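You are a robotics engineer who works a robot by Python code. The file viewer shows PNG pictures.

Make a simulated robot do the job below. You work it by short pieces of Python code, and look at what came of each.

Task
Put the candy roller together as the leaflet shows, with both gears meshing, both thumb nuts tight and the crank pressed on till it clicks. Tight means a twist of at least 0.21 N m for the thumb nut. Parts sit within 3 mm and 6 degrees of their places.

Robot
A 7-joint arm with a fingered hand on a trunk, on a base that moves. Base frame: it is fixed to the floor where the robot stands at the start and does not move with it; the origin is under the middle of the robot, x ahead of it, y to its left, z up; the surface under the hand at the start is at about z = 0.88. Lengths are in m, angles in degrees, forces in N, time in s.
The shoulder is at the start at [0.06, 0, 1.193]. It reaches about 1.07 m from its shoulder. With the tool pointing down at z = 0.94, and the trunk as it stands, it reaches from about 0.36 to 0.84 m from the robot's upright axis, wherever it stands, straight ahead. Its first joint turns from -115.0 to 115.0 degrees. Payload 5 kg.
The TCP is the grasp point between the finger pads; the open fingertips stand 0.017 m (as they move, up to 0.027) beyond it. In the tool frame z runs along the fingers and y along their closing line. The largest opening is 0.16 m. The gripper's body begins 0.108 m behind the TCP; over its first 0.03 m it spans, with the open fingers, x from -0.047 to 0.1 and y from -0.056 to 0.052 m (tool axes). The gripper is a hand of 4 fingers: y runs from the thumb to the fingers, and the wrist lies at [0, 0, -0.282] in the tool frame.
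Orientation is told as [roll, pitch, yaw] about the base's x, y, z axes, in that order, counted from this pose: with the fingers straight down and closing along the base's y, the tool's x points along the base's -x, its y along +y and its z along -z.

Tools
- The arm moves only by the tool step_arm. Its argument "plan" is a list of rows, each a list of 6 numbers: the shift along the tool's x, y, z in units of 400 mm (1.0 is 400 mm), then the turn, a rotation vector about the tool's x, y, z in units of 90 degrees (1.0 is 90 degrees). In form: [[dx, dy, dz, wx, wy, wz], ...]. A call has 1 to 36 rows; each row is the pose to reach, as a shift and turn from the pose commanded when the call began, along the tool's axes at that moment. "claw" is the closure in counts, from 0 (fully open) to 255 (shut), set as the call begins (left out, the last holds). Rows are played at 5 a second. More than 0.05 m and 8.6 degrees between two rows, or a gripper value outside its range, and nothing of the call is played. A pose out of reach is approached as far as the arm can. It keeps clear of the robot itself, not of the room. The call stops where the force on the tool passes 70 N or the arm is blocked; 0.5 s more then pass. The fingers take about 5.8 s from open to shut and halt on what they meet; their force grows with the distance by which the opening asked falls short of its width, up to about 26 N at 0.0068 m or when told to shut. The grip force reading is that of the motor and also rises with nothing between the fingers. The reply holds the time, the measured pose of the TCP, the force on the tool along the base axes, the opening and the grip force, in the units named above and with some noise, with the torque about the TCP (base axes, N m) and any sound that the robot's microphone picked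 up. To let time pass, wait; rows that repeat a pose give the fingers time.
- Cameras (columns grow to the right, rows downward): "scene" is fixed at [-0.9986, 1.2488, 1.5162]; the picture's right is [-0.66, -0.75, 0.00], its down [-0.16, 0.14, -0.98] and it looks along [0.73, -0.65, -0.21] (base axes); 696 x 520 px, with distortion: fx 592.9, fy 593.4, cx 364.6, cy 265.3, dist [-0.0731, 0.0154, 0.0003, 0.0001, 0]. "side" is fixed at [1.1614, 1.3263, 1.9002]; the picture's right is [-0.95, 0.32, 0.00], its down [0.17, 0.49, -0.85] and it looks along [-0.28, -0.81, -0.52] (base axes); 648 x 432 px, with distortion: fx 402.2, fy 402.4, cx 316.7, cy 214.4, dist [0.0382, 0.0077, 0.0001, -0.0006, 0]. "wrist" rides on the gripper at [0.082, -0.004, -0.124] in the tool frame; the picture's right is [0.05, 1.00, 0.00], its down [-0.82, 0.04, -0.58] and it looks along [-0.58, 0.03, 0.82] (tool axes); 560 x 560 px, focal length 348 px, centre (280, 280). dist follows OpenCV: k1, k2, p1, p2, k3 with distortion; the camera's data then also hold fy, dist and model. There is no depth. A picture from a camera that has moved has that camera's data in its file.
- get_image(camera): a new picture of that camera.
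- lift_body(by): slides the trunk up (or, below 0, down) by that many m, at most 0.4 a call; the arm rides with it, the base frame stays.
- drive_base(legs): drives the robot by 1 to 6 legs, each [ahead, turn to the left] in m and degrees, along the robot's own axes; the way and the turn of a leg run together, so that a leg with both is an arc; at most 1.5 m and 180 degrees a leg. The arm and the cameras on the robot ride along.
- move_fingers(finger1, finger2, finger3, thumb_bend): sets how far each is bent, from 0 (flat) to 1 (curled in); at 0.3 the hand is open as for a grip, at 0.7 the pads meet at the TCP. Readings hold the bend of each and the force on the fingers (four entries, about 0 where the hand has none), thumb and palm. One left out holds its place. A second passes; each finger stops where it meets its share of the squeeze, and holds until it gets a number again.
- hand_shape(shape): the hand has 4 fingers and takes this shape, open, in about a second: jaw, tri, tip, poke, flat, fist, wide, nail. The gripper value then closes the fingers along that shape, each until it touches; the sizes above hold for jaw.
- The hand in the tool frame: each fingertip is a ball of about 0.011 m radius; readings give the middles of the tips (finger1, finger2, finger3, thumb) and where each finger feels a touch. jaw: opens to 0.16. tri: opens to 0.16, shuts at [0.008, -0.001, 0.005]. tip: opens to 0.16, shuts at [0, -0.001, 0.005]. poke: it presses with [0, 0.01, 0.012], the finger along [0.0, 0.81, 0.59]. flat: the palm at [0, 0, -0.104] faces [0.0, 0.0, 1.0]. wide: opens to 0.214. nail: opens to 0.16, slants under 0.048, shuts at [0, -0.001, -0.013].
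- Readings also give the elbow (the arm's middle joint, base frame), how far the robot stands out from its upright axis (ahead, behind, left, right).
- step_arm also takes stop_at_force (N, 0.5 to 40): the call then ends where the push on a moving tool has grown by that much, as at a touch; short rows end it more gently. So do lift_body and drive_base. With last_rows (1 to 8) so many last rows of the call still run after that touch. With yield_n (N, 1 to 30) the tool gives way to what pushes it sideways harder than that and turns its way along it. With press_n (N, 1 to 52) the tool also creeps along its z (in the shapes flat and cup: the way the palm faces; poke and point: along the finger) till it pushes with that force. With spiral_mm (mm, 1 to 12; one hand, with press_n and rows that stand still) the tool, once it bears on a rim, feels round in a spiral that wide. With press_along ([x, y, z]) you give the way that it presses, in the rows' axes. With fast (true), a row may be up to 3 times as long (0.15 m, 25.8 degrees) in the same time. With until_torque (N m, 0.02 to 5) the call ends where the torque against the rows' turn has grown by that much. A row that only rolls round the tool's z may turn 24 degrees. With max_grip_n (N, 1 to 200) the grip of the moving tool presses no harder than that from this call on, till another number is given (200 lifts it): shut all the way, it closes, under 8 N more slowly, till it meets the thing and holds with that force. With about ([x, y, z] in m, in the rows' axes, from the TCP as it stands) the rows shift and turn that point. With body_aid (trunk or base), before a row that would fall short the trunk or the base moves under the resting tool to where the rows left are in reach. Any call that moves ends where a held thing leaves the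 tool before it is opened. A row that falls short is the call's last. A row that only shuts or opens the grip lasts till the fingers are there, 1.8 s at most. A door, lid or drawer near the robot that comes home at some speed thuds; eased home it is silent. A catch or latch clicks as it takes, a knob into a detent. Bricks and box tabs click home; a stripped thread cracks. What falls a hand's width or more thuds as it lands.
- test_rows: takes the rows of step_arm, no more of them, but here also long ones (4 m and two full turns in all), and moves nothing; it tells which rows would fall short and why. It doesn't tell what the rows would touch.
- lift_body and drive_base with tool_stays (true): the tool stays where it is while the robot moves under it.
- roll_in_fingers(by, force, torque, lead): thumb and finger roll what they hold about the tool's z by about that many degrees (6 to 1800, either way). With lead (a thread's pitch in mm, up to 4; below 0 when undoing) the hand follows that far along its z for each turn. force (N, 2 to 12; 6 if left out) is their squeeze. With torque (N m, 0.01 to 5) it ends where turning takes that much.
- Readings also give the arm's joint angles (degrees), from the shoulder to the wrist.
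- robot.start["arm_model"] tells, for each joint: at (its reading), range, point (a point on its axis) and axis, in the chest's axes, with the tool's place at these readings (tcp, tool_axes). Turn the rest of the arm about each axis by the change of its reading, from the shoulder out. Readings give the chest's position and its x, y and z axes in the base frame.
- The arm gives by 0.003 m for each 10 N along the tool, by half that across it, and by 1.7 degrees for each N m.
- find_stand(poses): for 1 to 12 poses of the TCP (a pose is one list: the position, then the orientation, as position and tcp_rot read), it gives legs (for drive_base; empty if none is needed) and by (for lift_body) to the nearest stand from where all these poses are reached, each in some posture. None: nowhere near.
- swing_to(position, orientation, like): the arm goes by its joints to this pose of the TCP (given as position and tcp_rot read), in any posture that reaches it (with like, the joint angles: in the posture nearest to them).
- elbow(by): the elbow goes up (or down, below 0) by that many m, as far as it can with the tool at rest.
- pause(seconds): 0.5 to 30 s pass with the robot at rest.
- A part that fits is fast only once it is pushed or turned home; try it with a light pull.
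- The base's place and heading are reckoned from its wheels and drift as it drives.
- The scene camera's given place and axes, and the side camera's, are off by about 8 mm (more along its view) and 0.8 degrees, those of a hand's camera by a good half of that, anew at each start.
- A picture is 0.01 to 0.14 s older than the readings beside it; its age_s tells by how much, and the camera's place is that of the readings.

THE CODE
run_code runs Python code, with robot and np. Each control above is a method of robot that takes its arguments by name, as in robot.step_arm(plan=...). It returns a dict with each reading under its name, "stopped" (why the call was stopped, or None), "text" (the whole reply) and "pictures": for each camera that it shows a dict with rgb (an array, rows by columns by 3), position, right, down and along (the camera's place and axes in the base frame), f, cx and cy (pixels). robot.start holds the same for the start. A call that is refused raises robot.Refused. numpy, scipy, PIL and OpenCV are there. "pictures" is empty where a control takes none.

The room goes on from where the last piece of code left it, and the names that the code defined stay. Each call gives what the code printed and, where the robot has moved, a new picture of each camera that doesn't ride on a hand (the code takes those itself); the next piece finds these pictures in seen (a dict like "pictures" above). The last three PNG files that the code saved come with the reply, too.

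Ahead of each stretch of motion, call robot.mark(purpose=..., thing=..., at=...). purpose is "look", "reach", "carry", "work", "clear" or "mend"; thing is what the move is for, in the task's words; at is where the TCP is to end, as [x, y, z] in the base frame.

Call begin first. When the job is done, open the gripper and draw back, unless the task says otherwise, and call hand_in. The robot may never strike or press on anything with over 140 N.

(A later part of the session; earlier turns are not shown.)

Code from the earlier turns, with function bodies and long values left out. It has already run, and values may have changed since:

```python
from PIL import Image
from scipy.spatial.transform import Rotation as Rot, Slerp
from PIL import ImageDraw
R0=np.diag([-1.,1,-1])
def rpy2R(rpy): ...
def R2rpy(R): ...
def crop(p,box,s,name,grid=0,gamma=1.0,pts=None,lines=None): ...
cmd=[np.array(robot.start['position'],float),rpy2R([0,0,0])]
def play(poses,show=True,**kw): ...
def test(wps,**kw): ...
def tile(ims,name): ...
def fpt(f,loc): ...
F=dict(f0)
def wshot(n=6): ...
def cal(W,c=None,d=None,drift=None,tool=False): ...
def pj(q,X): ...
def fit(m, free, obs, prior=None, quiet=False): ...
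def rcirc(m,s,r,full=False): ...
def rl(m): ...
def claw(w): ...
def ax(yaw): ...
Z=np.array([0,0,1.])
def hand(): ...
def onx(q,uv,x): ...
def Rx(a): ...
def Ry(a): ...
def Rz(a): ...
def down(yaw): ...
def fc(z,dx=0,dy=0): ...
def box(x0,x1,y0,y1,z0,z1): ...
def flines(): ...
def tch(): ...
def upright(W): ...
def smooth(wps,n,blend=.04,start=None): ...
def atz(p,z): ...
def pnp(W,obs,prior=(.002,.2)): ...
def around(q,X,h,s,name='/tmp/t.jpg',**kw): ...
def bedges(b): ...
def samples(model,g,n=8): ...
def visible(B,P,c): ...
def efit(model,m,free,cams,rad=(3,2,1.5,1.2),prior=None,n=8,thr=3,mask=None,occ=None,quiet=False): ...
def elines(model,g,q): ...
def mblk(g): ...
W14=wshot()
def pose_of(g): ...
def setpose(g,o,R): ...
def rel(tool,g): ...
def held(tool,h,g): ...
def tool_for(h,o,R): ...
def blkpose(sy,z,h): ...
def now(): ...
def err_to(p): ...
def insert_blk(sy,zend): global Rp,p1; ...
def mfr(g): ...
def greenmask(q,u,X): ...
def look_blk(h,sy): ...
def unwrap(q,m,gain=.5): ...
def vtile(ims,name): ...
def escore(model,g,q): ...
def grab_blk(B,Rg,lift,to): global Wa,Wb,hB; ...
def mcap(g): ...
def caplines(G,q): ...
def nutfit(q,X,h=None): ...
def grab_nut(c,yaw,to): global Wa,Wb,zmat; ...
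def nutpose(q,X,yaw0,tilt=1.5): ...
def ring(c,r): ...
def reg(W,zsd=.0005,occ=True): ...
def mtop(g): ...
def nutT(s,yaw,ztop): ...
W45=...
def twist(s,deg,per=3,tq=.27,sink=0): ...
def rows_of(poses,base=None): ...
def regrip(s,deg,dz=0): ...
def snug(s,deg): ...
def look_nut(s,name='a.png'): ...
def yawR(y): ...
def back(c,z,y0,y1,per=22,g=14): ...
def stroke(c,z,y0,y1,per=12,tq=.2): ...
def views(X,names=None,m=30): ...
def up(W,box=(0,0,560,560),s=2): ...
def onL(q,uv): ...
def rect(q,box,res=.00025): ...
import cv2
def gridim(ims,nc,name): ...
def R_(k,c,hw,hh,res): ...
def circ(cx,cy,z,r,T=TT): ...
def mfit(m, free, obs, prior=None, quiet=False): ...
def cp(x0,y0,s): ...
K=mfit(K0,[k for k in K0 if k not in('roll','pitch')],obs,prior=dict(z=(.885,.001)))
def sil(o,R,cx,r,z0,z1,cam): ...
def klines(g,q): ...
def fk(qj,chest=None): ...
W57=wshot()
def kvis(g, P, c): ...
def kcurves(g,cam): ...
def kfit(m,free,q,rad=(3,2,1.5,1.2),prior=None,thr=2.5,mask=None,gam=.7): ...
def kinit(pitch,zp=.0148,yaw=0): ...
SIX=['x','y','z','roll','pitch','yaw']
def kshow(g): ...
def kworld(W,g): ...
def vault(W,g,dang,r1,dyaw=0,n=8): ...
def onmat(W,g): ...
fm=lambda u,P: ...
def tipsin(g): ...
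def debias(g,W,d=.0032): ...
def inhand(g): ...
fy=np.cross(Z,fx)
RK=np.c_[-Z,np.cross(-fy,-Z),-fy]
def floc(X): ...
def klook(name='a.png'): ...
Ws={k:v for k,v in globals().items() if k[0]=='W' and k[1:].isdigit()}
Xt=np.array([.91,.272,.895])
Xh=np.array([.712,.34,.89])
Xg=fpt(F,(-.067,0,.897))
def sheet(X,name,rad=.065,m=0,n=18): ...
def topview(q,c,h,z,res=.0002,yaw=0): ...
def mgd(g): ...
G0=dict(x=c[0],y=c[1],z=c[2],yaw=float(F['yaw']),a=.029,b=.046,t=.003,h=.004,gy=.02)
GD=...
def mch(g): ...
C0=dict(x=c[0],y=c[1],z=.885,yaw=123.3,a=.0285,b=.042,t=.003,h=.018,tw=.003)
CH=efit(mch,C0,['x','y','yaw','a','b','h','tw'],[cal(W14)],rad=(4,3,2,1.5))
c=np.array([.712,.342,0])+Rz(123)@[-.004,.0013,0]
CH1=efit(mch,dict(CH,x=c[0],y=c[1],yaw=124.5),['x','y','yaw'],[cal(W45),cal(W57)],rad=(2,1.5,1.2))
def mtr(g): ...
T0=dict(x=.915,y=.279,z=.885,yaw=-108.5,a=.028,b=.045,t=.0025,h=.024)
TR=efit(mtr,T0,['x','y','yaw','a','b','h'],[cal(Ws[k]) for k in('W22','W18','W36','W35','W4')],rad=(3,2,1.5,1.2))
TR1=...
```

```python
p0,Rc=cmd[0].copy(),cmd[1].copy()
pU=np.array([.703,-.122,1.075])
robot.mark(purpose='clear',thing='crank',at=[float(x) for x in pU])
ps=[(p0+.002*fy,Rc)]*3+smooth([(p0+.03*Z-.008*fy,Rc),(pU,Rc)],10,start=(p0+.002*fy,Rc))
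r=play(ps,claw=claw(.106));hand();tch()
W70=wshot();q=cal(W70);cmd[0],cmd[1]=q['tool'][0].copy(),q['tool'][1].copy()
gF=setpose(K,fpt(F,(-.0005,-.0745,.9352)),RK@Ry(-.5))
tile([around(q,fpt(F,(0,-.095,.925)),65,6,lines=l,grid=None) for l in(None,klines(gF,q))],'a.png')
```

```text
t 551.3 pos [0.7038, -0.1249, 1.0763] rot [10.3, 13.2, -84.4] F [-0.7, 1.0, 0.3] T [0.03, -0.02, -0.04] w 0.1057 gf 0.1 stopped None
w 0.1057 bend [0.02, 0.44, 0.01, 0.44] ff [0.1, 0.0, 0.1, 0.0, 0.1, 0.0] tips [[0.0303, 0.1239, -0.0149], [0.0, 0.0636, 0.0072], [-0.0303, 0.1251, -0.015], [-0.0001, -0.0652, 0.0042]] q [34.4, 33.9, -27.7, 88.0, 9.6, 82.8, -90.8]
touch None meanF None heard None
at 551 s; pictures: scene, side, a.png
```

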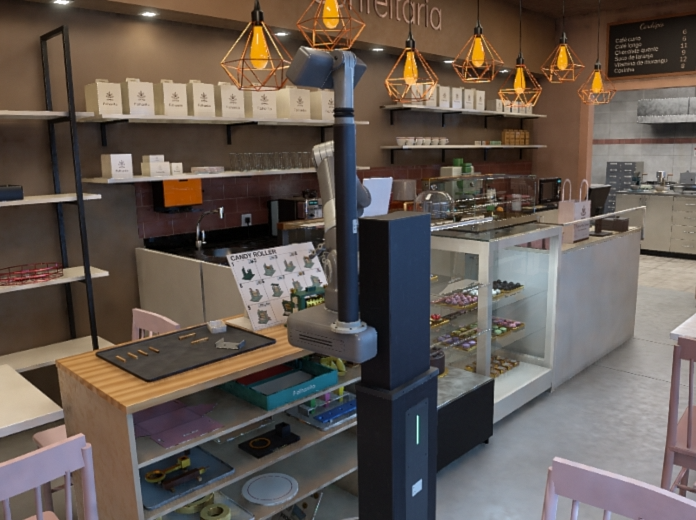

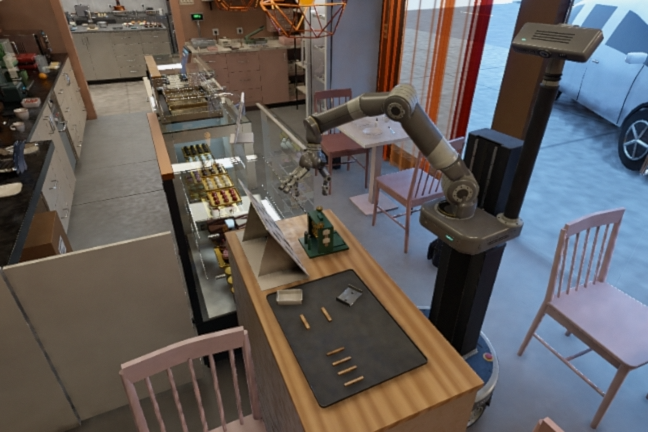

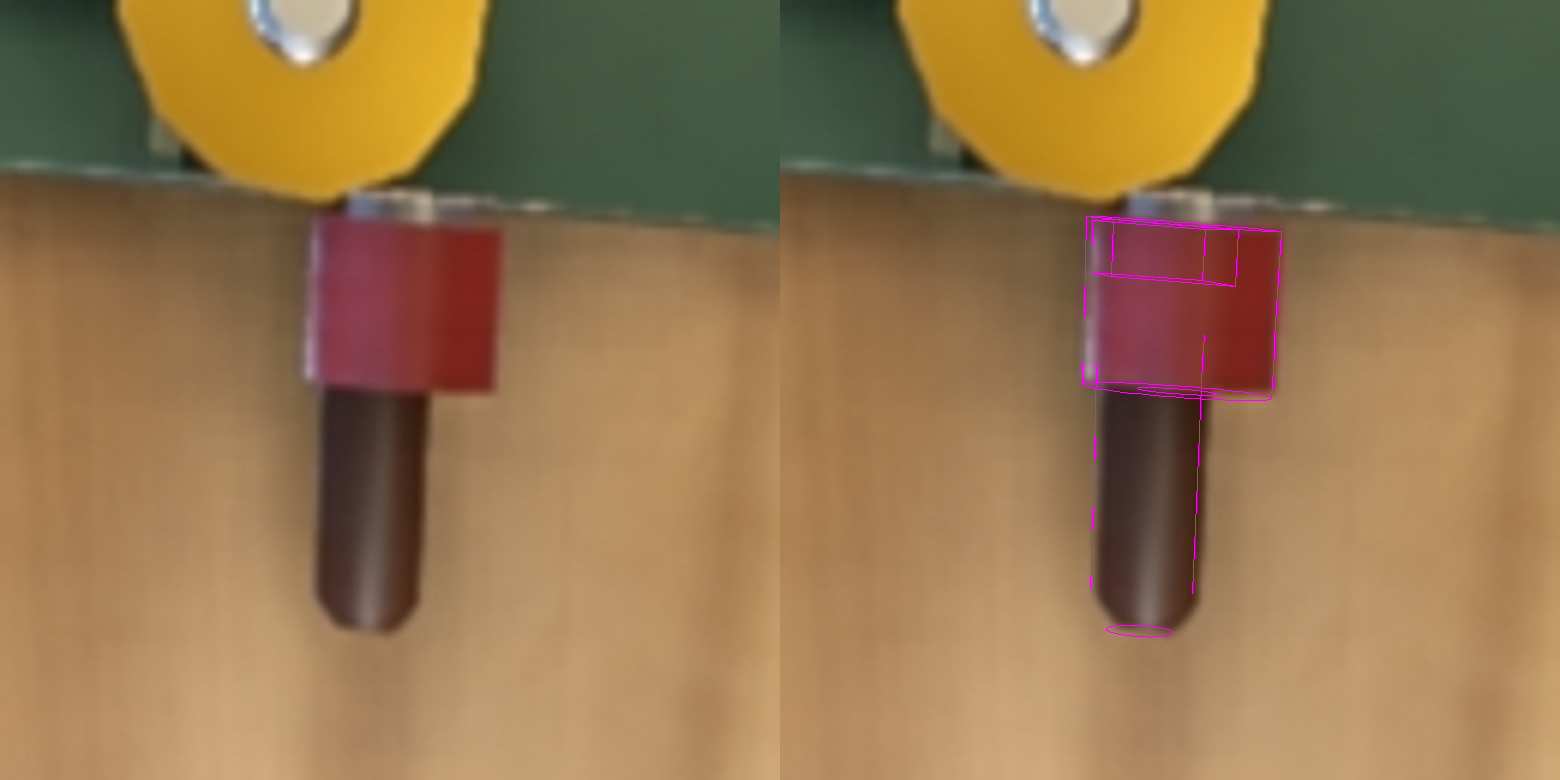

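```python
TR1.update(x=.917,y=.2755,h=.022,t=.002)
pinW=np.array([0,-.001,.0052])
def grip_tray(g,dx=-.012,h=.0178):
    o,R=pose_of(g);Rt=rpy2R([1.3,-10,g['yaw']]);return o+R@[dx,0,h]-Rt@pinW,Rt
gT,RT=grip_tray(TR1);print(gT,RT[:,2])
hv=gT-.05*RT[:,2]
robot.mark(purpose='reach',thing='tray',at=[float(x) for x in gT])
wps=[([.70,-.08,1.105],rpy2R([8,10,-86])),([.73,.33,1.09],rpy2R([3,-4,-100])),([.925,.32,1.01],RT),(hv,RT)]
r=play(smooth(wps,28,blend=.08));hand()
W71=wshot();q=cal(W71);print(q['tool'][0]-cmd[0])
crop(q,(60,60,500,340),3,'a.png',gamma=.9,grid=20,lines=elines(mtr,TR1,q))
```

```text
[0.9218 0.2875 0.9079] [-0.0318 -0.1722 -0.9846]
t 557.1 pos [0.9236, 0.2964, 0.9568] rot [1.2, -10.0, -107.8] F [0.7, 0.0, 0.3] T [0.02, 0.01, -0.02] w 0.1057 gf 0.1 stopped None
w 0.1057 bend [0.02, 0.44, 0.01, 0.44] ff [0.0, 0.1, 0.0, 0.0, 0.1, 0.0] tips [[0.0303, 0.1239, -0.0149], [0.0, 0.0636, 0.0072], [-0.0303, 0.1251, -0.015], [-0.0001, -0.0652, 0.0042]] q [-11.5, 58.9, -23.8, 59.5, -11.2, 80.2, -1.7]
[ 0.0002 -0.     -0.0008]
at 557 s; pictures: scene, side, a.png
```

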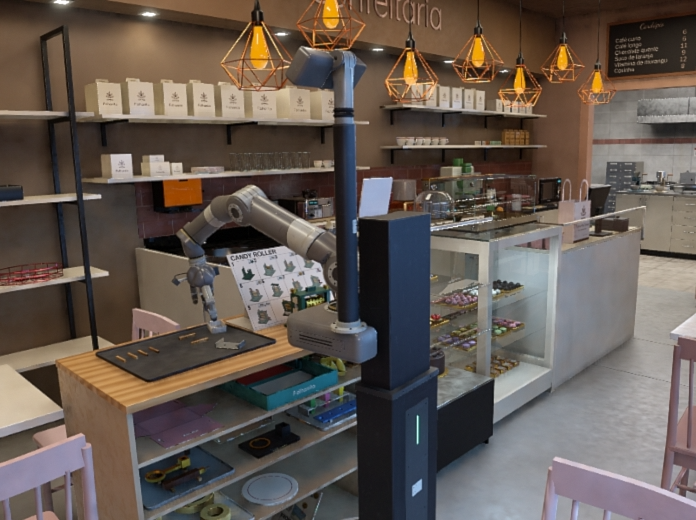

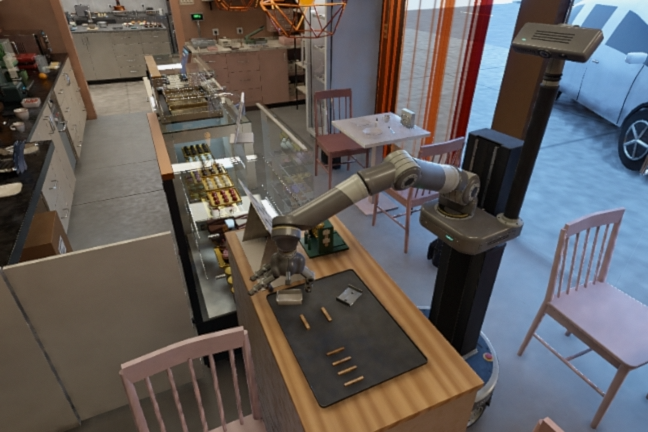

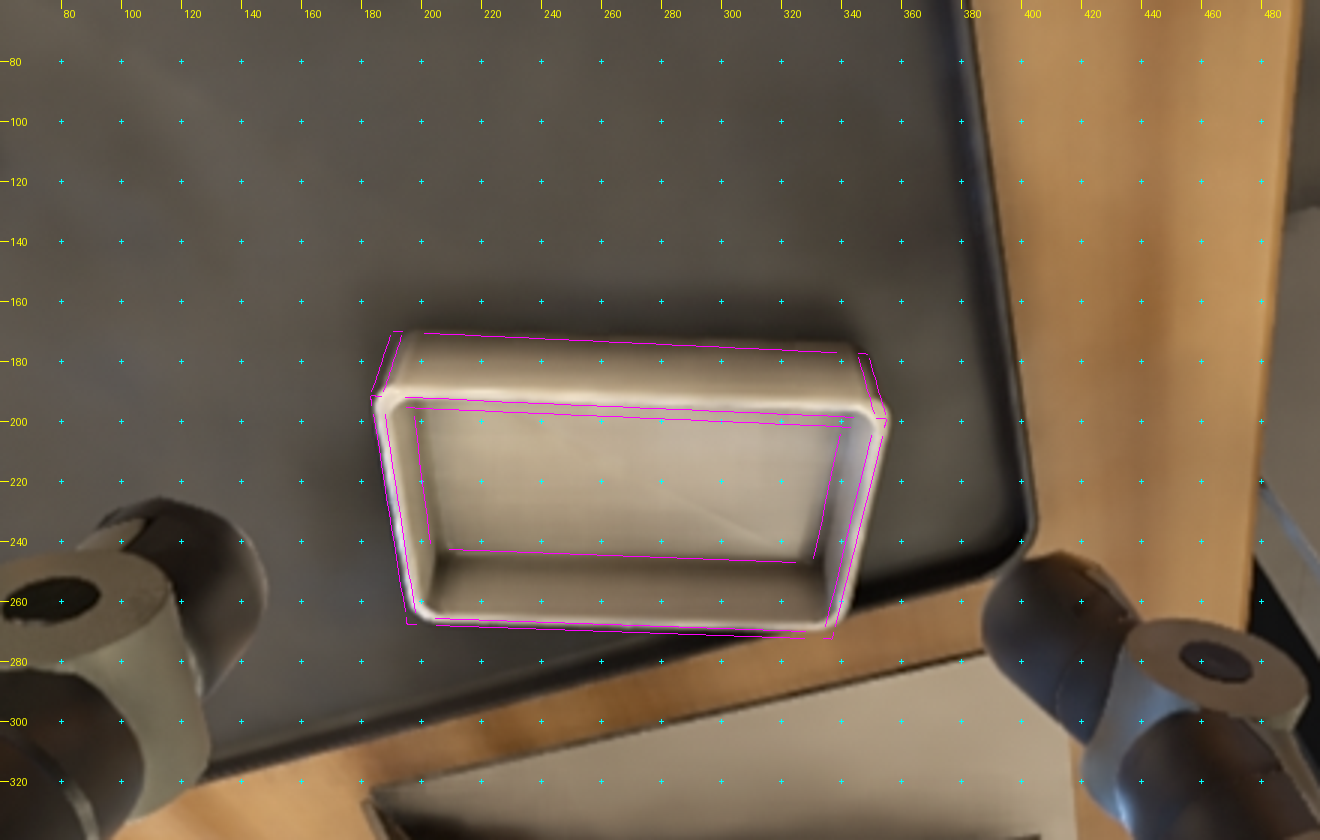

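```python
q=cal(W71);a=cp(60,60,3)
def tray_obs(q,near,near_bot,far,left,right,near_in=()):
    ob=[(q,'l',(('-a','-b','h'),('-a','b','h')),near),(q,'l',(('-a','-b',0),('-a','b',0)),near_bot),(q,'l',(('a','-b','h'),('a','b','h')),far),
      (q,'l',(('-a','-b','h'),('a','-b','h')),left),(q,'l',(('-a','b','h'),('a','b','h')),right),(q,'l',(('t-a','-b','h'),('t-a','b','h')),near_in)]
    return ob
TR2=mfit(TR1,['x','y','yaw','a','b','h','t'],tray_obs(q,a((450,385),(820,397)),a((450,330),(810,342)),a((460,626),(790,634)),a((378,440),(403,580)),a((884,450),(856,590)),a((450,398),(820,409))))
cmd[0]=cmd[0]+.5*(q['tool'][0]-cmd[0])
gT,RT=grip_tray(TR2,h=.0175);print(gT)
assert np.linalg.norm(gT-[.9218,.2875,.9079])<.005
robot.mark(purpose='reach',thing='tray',at=[float(x) for x in gT])
r=play(smooth([(gT-.022*RT[:,2],RT),(gT,RT)],8,blend=.01),stop_at_force=4)
r=play([tuple(cmd)]*5,claw=255,max_grip_n=16);hand();tch()
W72=wshot();q=cal(W72);crop(q,(100,160,440,380),4,'a.png',gamma=.9,grid=20,lines=elines(mtr,TR2,q))
```

```text
x=0.9178(0.0001) y=0.2747(0.0003) yaw=-106.8983(0.1474) a=0.0288(0.0002) b=0.0459(0.0002) h=0.0190(0.0004) t=0.0025(0.0002) | rms 0.31 max 0.78
[0.9224 0.2868 0.9076]
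t 559.6 pos [0.9218, 0.2874, 0.9072] rot [1.1, -9.9, -106.9] F [0.8, -0.8, 0.6] T [0.02, 0.02, -0.02] w 0.1057 gf 0.1 stopped None
t 562.1 pos [0.9217, 0.2875, 0.9071] rot [1.0, -9.9, -106.9] F [0.0, -0.4, 0.1] T [0.01, 0.01, 0.03] w 0.0844 gf 16.3 stopped None
w 0.0844 bend [0.25, 0.5, 0.23, 0.48] ff [0.0, 15.7, 0.0, 0.0, 15.7, 0.1] tips [[0.0305, 0.0971, 0.0027], [-0.0003, 0.0497, 0.0057], [-0.03, 0.0985, 0.0028], [-0.0003, -0.0569, 0.0031]] q [-10.5, 61.9, -22.6, 61.3, -9.0, 73.9, -0.7]
touch [None, [0.0, 0.042, 0.0066], None, [-0.0003, -0.0475, 0.0039]] meanF [-0.04, 0.07, -0.14] heard None
at 562 s; pictures: scene, side, a.png
```

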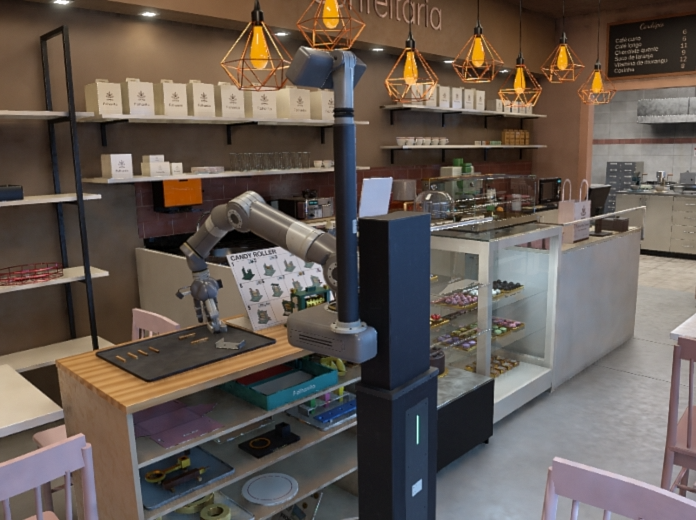

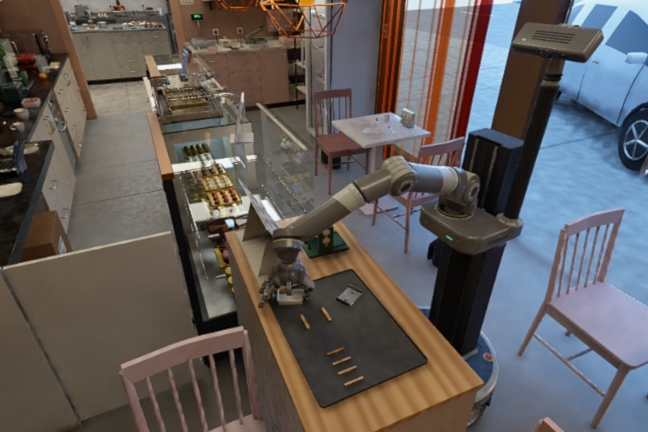

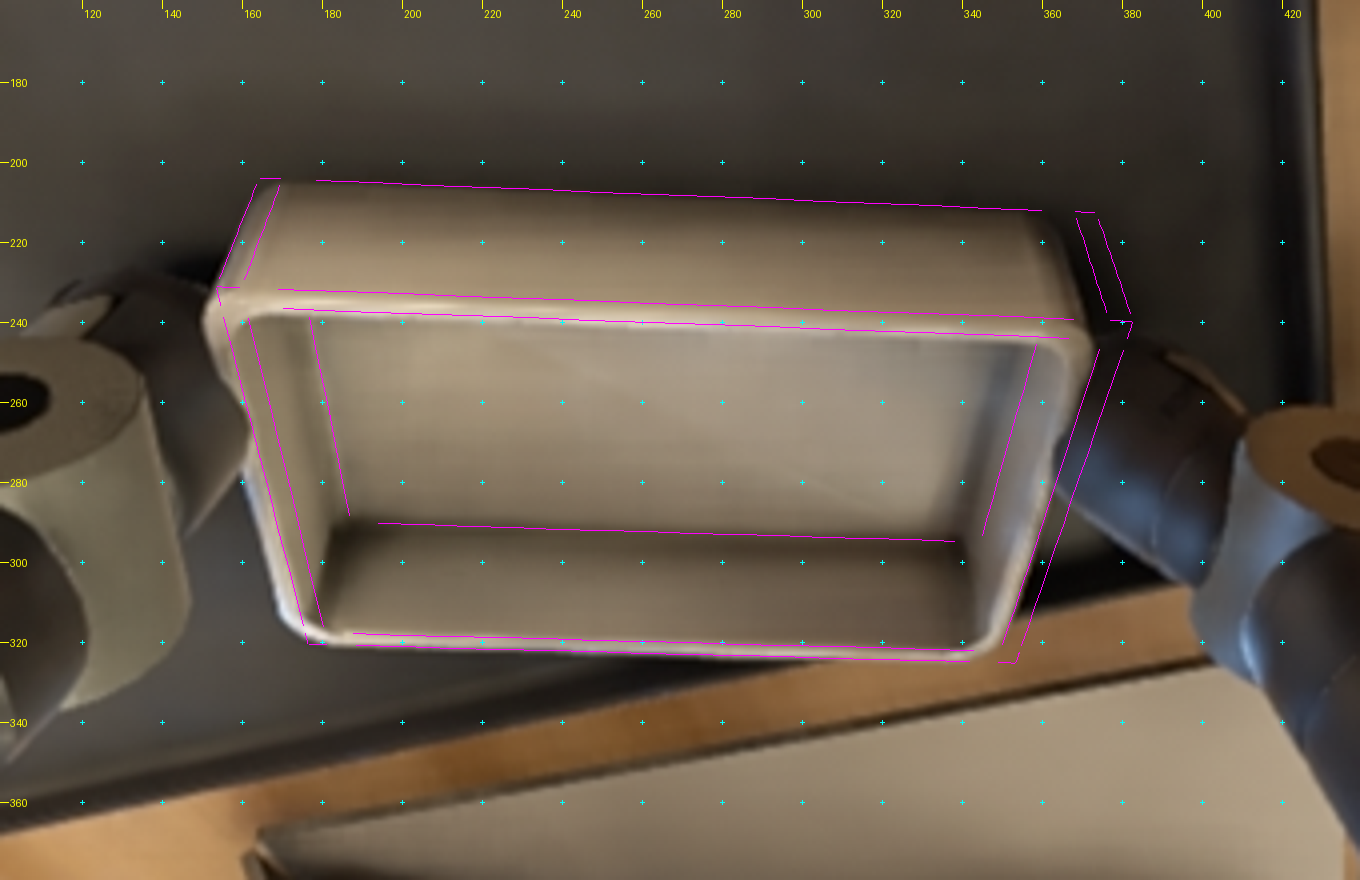

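```python
p0,Rc=cmd[0].copy(),cmd[1].copy()
robot.mark(purpose='carry',thing='tray',at=[.627,0.0,.917])
r=play(smooth([(p0+.035*Z+[0,.004,0],Rc)],6));hand();tch()
W73=wshot();q=upright(W73)
vt=[crop(upright(w),(130,190,400,340),5,'/tmp/t.jpg',gamma=.8,grid=20) for w in(W72,W73)];gridim(vt,1,'a.png')
```

```text
t 563.7 pos [0.9221, 0.2912, 0.9431] rot [1.1, -9.9, -106.9] F [-0.9, 0.0, -1.3] T [0.02, 0.01, -0.02] w 0.0966 gf 16.1 stopped None
w 0.0966 bend [0.26, 0.5, 0.23, 0.43] ff [0.0, 15.5, 0.1, 0.0, 15.4, 0.0] tips [[0.0301, 0.0961, 0.0037], [-0.0003, 0.0497, 0.0057], [-0.03, 0.0985, 0.0028], [0.0, -0.0579, 0.0055]] q [-11.0, 59.3, -23.2, 60.8, -10.7, 77.7, -1.9]
touch [None, [-0.0001, 0.0418, 0.0059], None, [-0.0007, -0.0487, 0.0047]] meanF None heard None
at 564 s; pictures: scene, side, a.png
```

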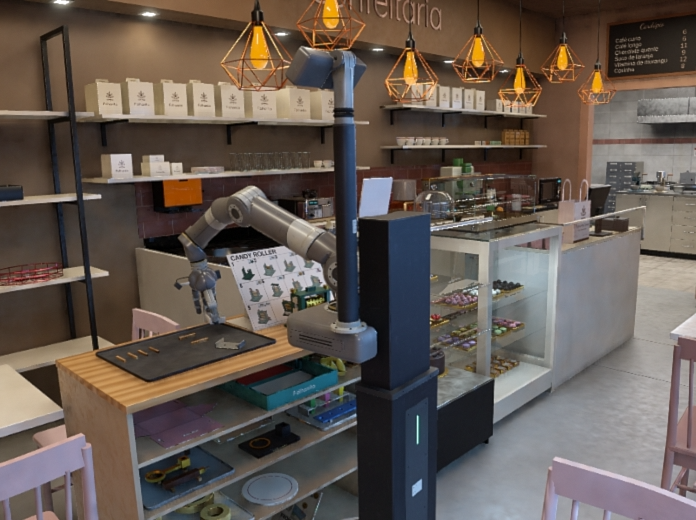

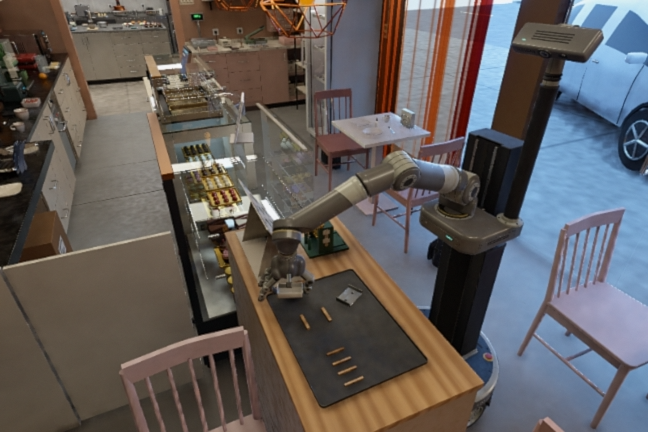

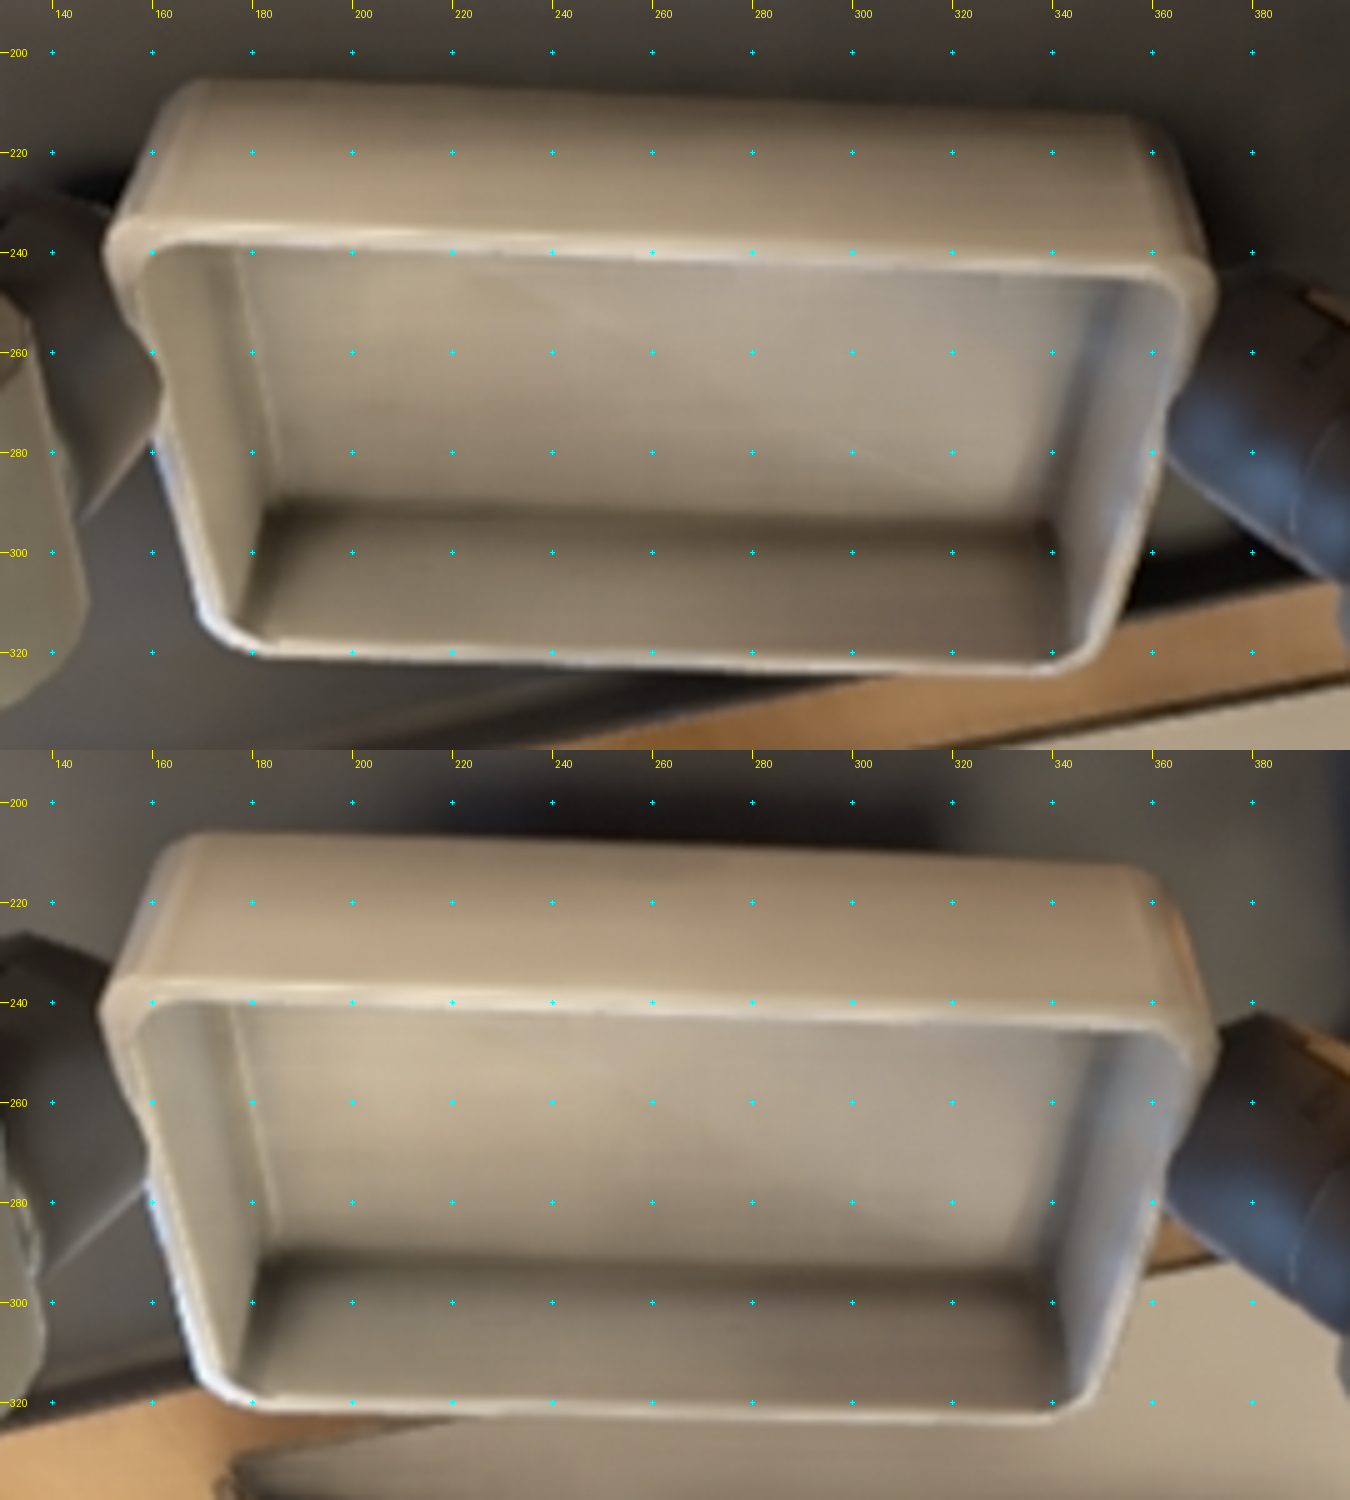

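```python
a=cp(130,190,5);b=cp(130,190-150,5)
ob=tray_obs(cal(W72),a((200,217),(1140,253)),a((220,79),(1100,113)),a((290,657),(1020,675)),a((153,450),(192,590)),a((1160,500),(1125,610)),a((230,243),(1100,276)))
q71=cal(W71);c=cp(60,60,3)
ob+=[o+('1',) for o in tray_obs(q71,c((450,385),(820,397)),c((450,330),(810,342)),c((460,626),(790,634)),c((378,440),(403,580)),c((884,450),(856,590)),c((450,398),(820,409)))]
TR3=mfit(dict(TR2,b=.045),['x','y','z','yaw','a','h','t','x1','y1','yaw1'],ob)
q=upright(W73)
ob=tray_obs(q,b((200,977),(1140,1008)),b((220,831),(1100,864)),b((290,1413),(1020,1425)),b((148,1200),(188,1350)),b((1160,1250),(1124,1360)),b((230,1002),(1100,1031)))
h0=rel(cal(W72)['tool'],TR3);gU=setpose(TR3,R0@h0[0],R0@h0[1]);print([round(float(gU[k]),4) for k in SIX])
gT73=mfit(gU,SIX,ob)
W74=wshot();print(np.abs(W74['rgb'].astype(float)-W73['rgb'])[220:340,80:160].mean(),np.abs(W72['rgb'].astype(float)-W73['rgb'])[220:340,80:160].mean())
tile([crop(upright(w),(0,200,200,480),3,'/tmp/t.jpg',gamma=.7,grid=20) for w in(W72,W73,W74)],'a.png')
hT=inhand(gT73);oG=np.array([GD['x'],GD['y'],.8943]);RG=Rz(GD['yaw'])
pT,RTt=tool_for(hT,oG,RG);print(pT,R2rpy(RTt),floc(pT))
test([([.90,.32,.99],None),([.70,.31,1.0],rpy2R([1,-10,-60])),([.59,.18,1.0],RTt),(pT+[-.02,0,.07],RTt),(pT,RTt)])
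```

```text
x=0.9165(0.0001) y=0.2780(0.0002) z=0.8883(0.0003) yaw=-106.8443(0.1205) a=0.0280(0.0001) h=0.0187(0.0002) t=0.0025(0.0002) x1=0.0021(0.0001) y1=-0.0008(0.0001) yaw1=-0.0524(0.1903) | rms 0.36 max 0.88
[0.0066, -0.0026, -0.0199, -1.0983, 9.9238, -0.0952]
x=0.0061(0.0002) y=-0.0028(0.0001) z=-0.0190(0.0003) roll=-2.2048(0.5511) pitch=11.0588(0.2505) yaw=-0.6806(0.4208) | rms 0.17 max 0.34
0.40010416666666665 21.471284722222222
[0.6297 0.0019 0.9118] [  2.1135 -11.0764   2.124 ] [-0.0766  0.0022  0.9118]
every row is in reach
fingertips at the last pose, as now bent (base frame): [[0.597, 0.097, 0.906], [0.629, 0.052, 0.908], [0.655, 0.102, 0.918], [0.633, -0.054, 0.905]]
at 564 s; pictures: scene, side, a.png
```

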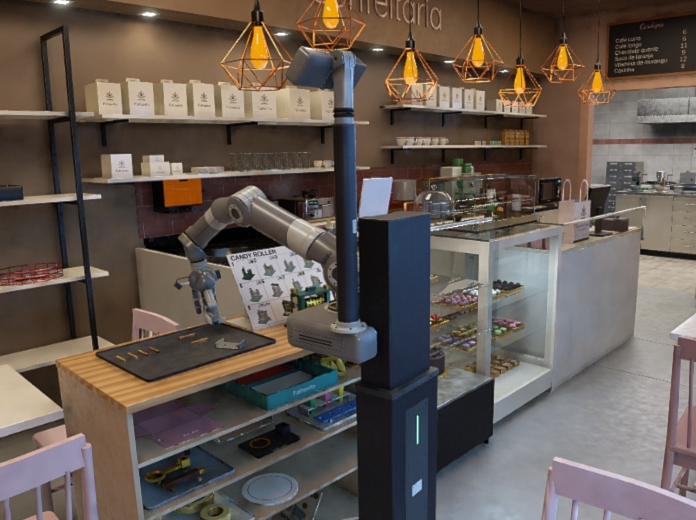

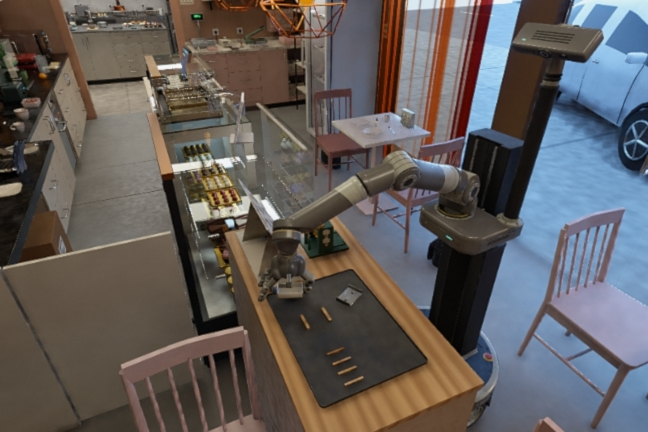

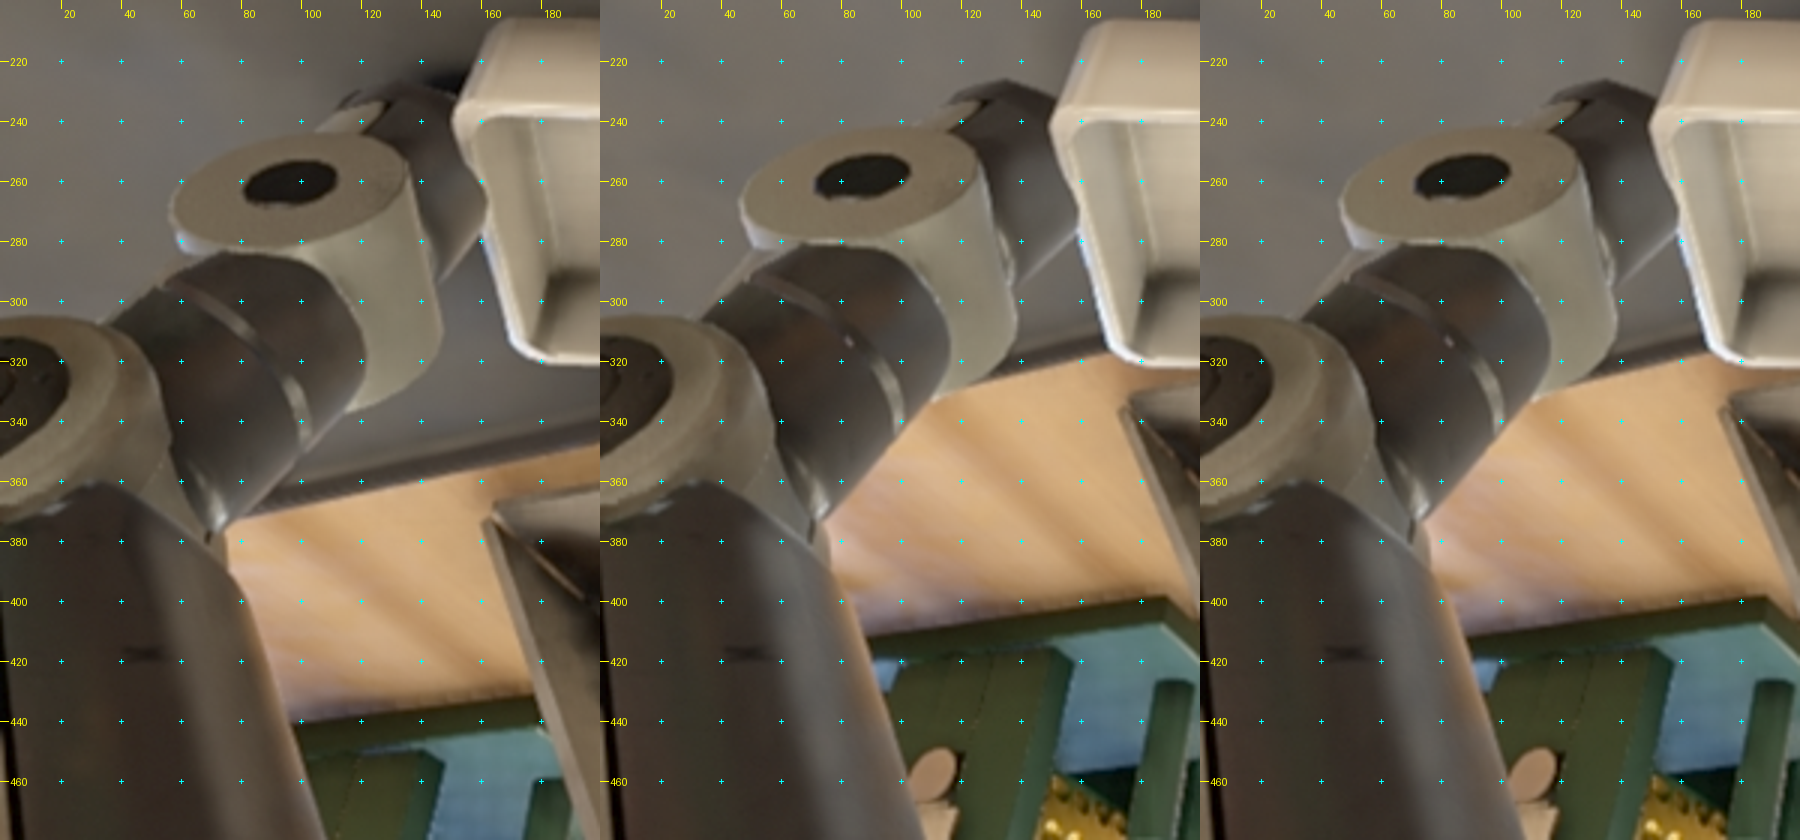

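```python
gTa=dict(gT73,roll=-1.9,yaw=-.45);hT=inhand(gTa);oG=np.array([GD['x'],GD['y'],.8943+.0033]);pT,RTt=tool_for(hT,oG,RG)
robot.mark(purpose='carry',thing='tray',at=[float(x) for x in pT])
r=play(smooth([([.89,.315,.985],None),([.69,.30,.99],rpy2R([1.5,-10.5,-55])),([.595,.17,.985],rpy2R([2,-11,-10])),(pT+[-.022,0,.055],RTt),(pT+[-.003,0,.022],RTt)],32,blend=.06));hand();tch()
W75=wshot();q=cal(W75);print(q['tool'][0]-cmd[0])
crop(q,(100,150,430,400),4,'a.png',gamma=.8,grid=20,lines=elines(mgd,GD,q)+elines(mtr,held(q['tool'],hT,TR3),q))
```

```text
t 570.5 pos [0.6281, 0.0025, 0.9389] rot [1.7, -11.1, 1.7] F [-0.7, -0.2, -0.6] T [-0.01, 0.03, -0.02] w 0.097 gf 16.4 stopped None
w 0.097 bend [0.26, 0.5, 0.23, 0.43] ff [0.0, 15.5, 0.1, 0.0, 15.4, 0.0] tips [[0.0301, 0.0961, 0.0037], [-0.0003, 0.0497, 0.0057], [-0.03, 0.0985, 0.0028], [0.0, -0.0579, 0.0055]] q [39.3, 22.5, -4.9, 127.9, 17.5, 27.4, -154.3]
touch [None, [-0.0004, 0.0417, 0.006], None, [-0.0001, -0.048, 0.0051]] meanF None heard None
[ 0.0005 -0.0008  0.0005]
at 570 s; pictures: scene, side, a.png
```

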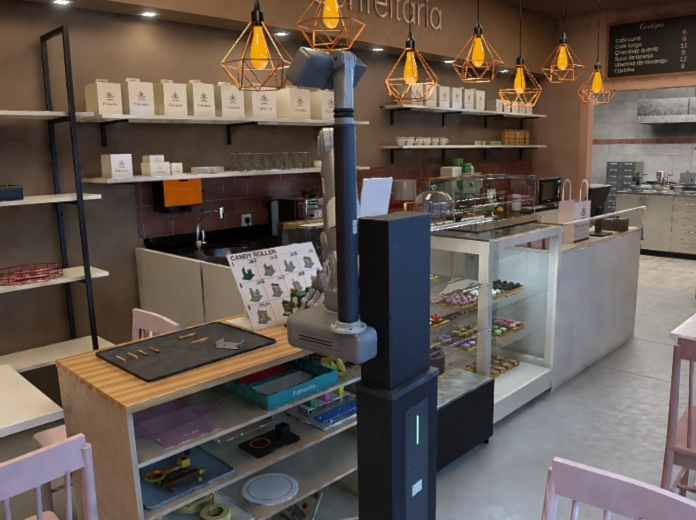

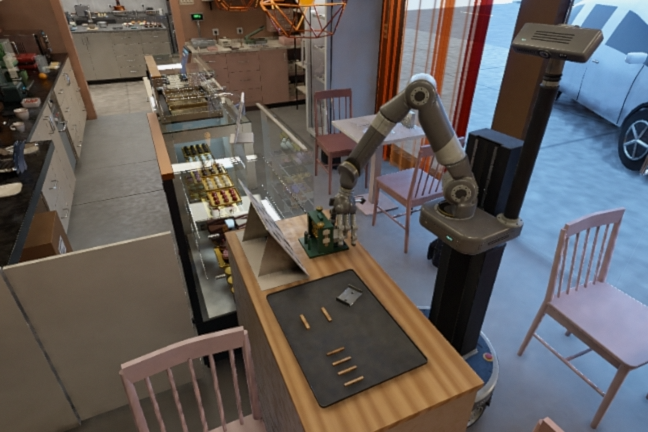

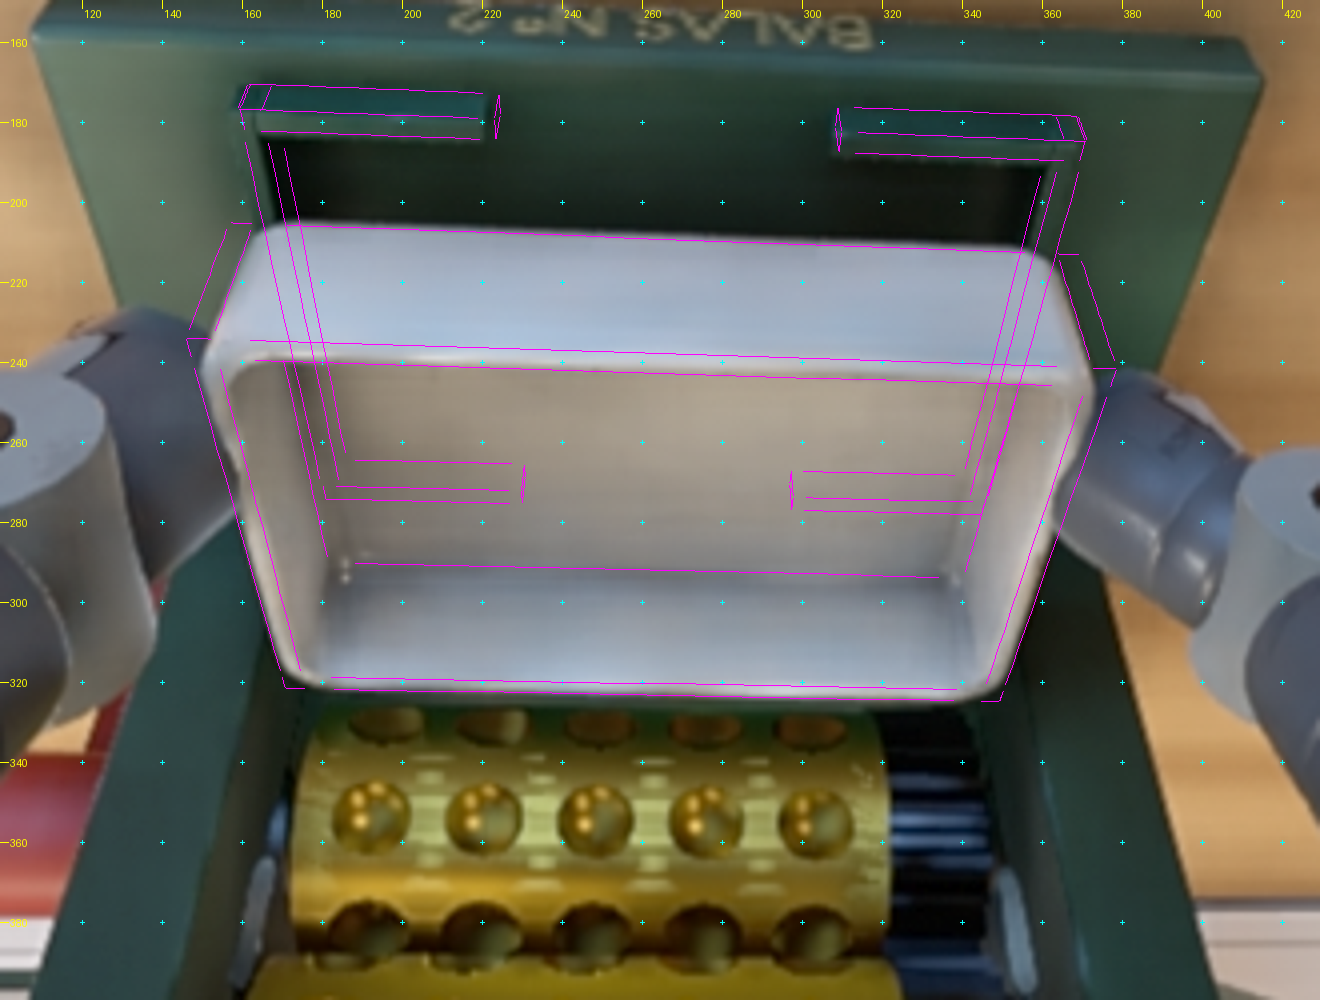

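```python
q=cal(W75);G75=efit(mgd,GD,['x','y','yaw'],[q],rad=(2.5,2,1.5),thr=1.5,mask=lambda q,u,X:u[:,1]<203,n=14,prior=dict(yaw=(GD['yaw'],.05)))
ht=held(q['tool'],hT,TR3);print([round(float(ht[k]),4) for k in SIX])
pT,RTt=tool_for(hT,np.array([G75['x'],G75['y'],.8976]),Rz(G75['yaw']))
dp=pT-q['tool'][0];dR=RTt@q['tool'][1].T;print(dp,Rot.from_matrix(dR).as_rotvec(degrees=True))
assert np.linalg.norm(dp[:2])<.005
pe,Re=cmd[0]+dp,dR@cmd[1]
robot.mark(purpose='carry',thing='tray',at=[float(x) for x in pe])
r=play([(pe+d*Z,Re) for d in(.018,.013,.009,.007,.005,.003,.0015,0,-.001)],stop_at_force=3);hand();tch()
W76=wshot();q=cal(W76);ht=held(q['tool'],hT,TR3);print([round(float(ht[k]),4) for k in SIX])
crop(q,(100,170,430,420),4,'a.png',gamma=.8,grid=20,lines=elines(mtr,ht,q))
```

```text
x=0.6397 y=-0.0010 yaw=1.7725 | n 343 med 0.23
[0.6369, -0.0007, 0.9201, -0.128, 0.1181, 1.5137]
[ 0.0028 -0.0003 -0.0225] [ 0.1313 -0.1144  0.2587]
t 572.4 pos [0.6288, 0.0028, 0.9209] rot [1.7, -11.1, 2.3] F [-1.0, 0.4, 0.0] T [-0.03, -0.02, 0.02] w 0.097 gf 16.1 stopped stopped in row 7: the force on the tool changed by as much as was asked; the commanded pose now lies on the row's line, as far along as the tool got

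w 0.097 bend [0.26, 0.5, 0.23, 0.43] ff [0.0, 15.6, 0.0, 0.0, 15.8, 0.0] tips [[0.0301, 0.0961, 0.0037], [-0.0003, 0.0497, 0.0057], [-0.03, 0.0985, 0.0028], [0.0, -0.0579, 0.0055]] q [42.0, 25.0, -1.8, 127.6, 18.1, 24.5, -154.2]
touch [None, [-0.0001, 0.0417, 0.0063], None, [0.0004, -0.0478, 0.0048]] meanF None heard None
[0.6383, -0.0002, 0.9026, -0.1255, 0.0649, 2.1726]
at 572 s; pictures: scene, side, a.png
```

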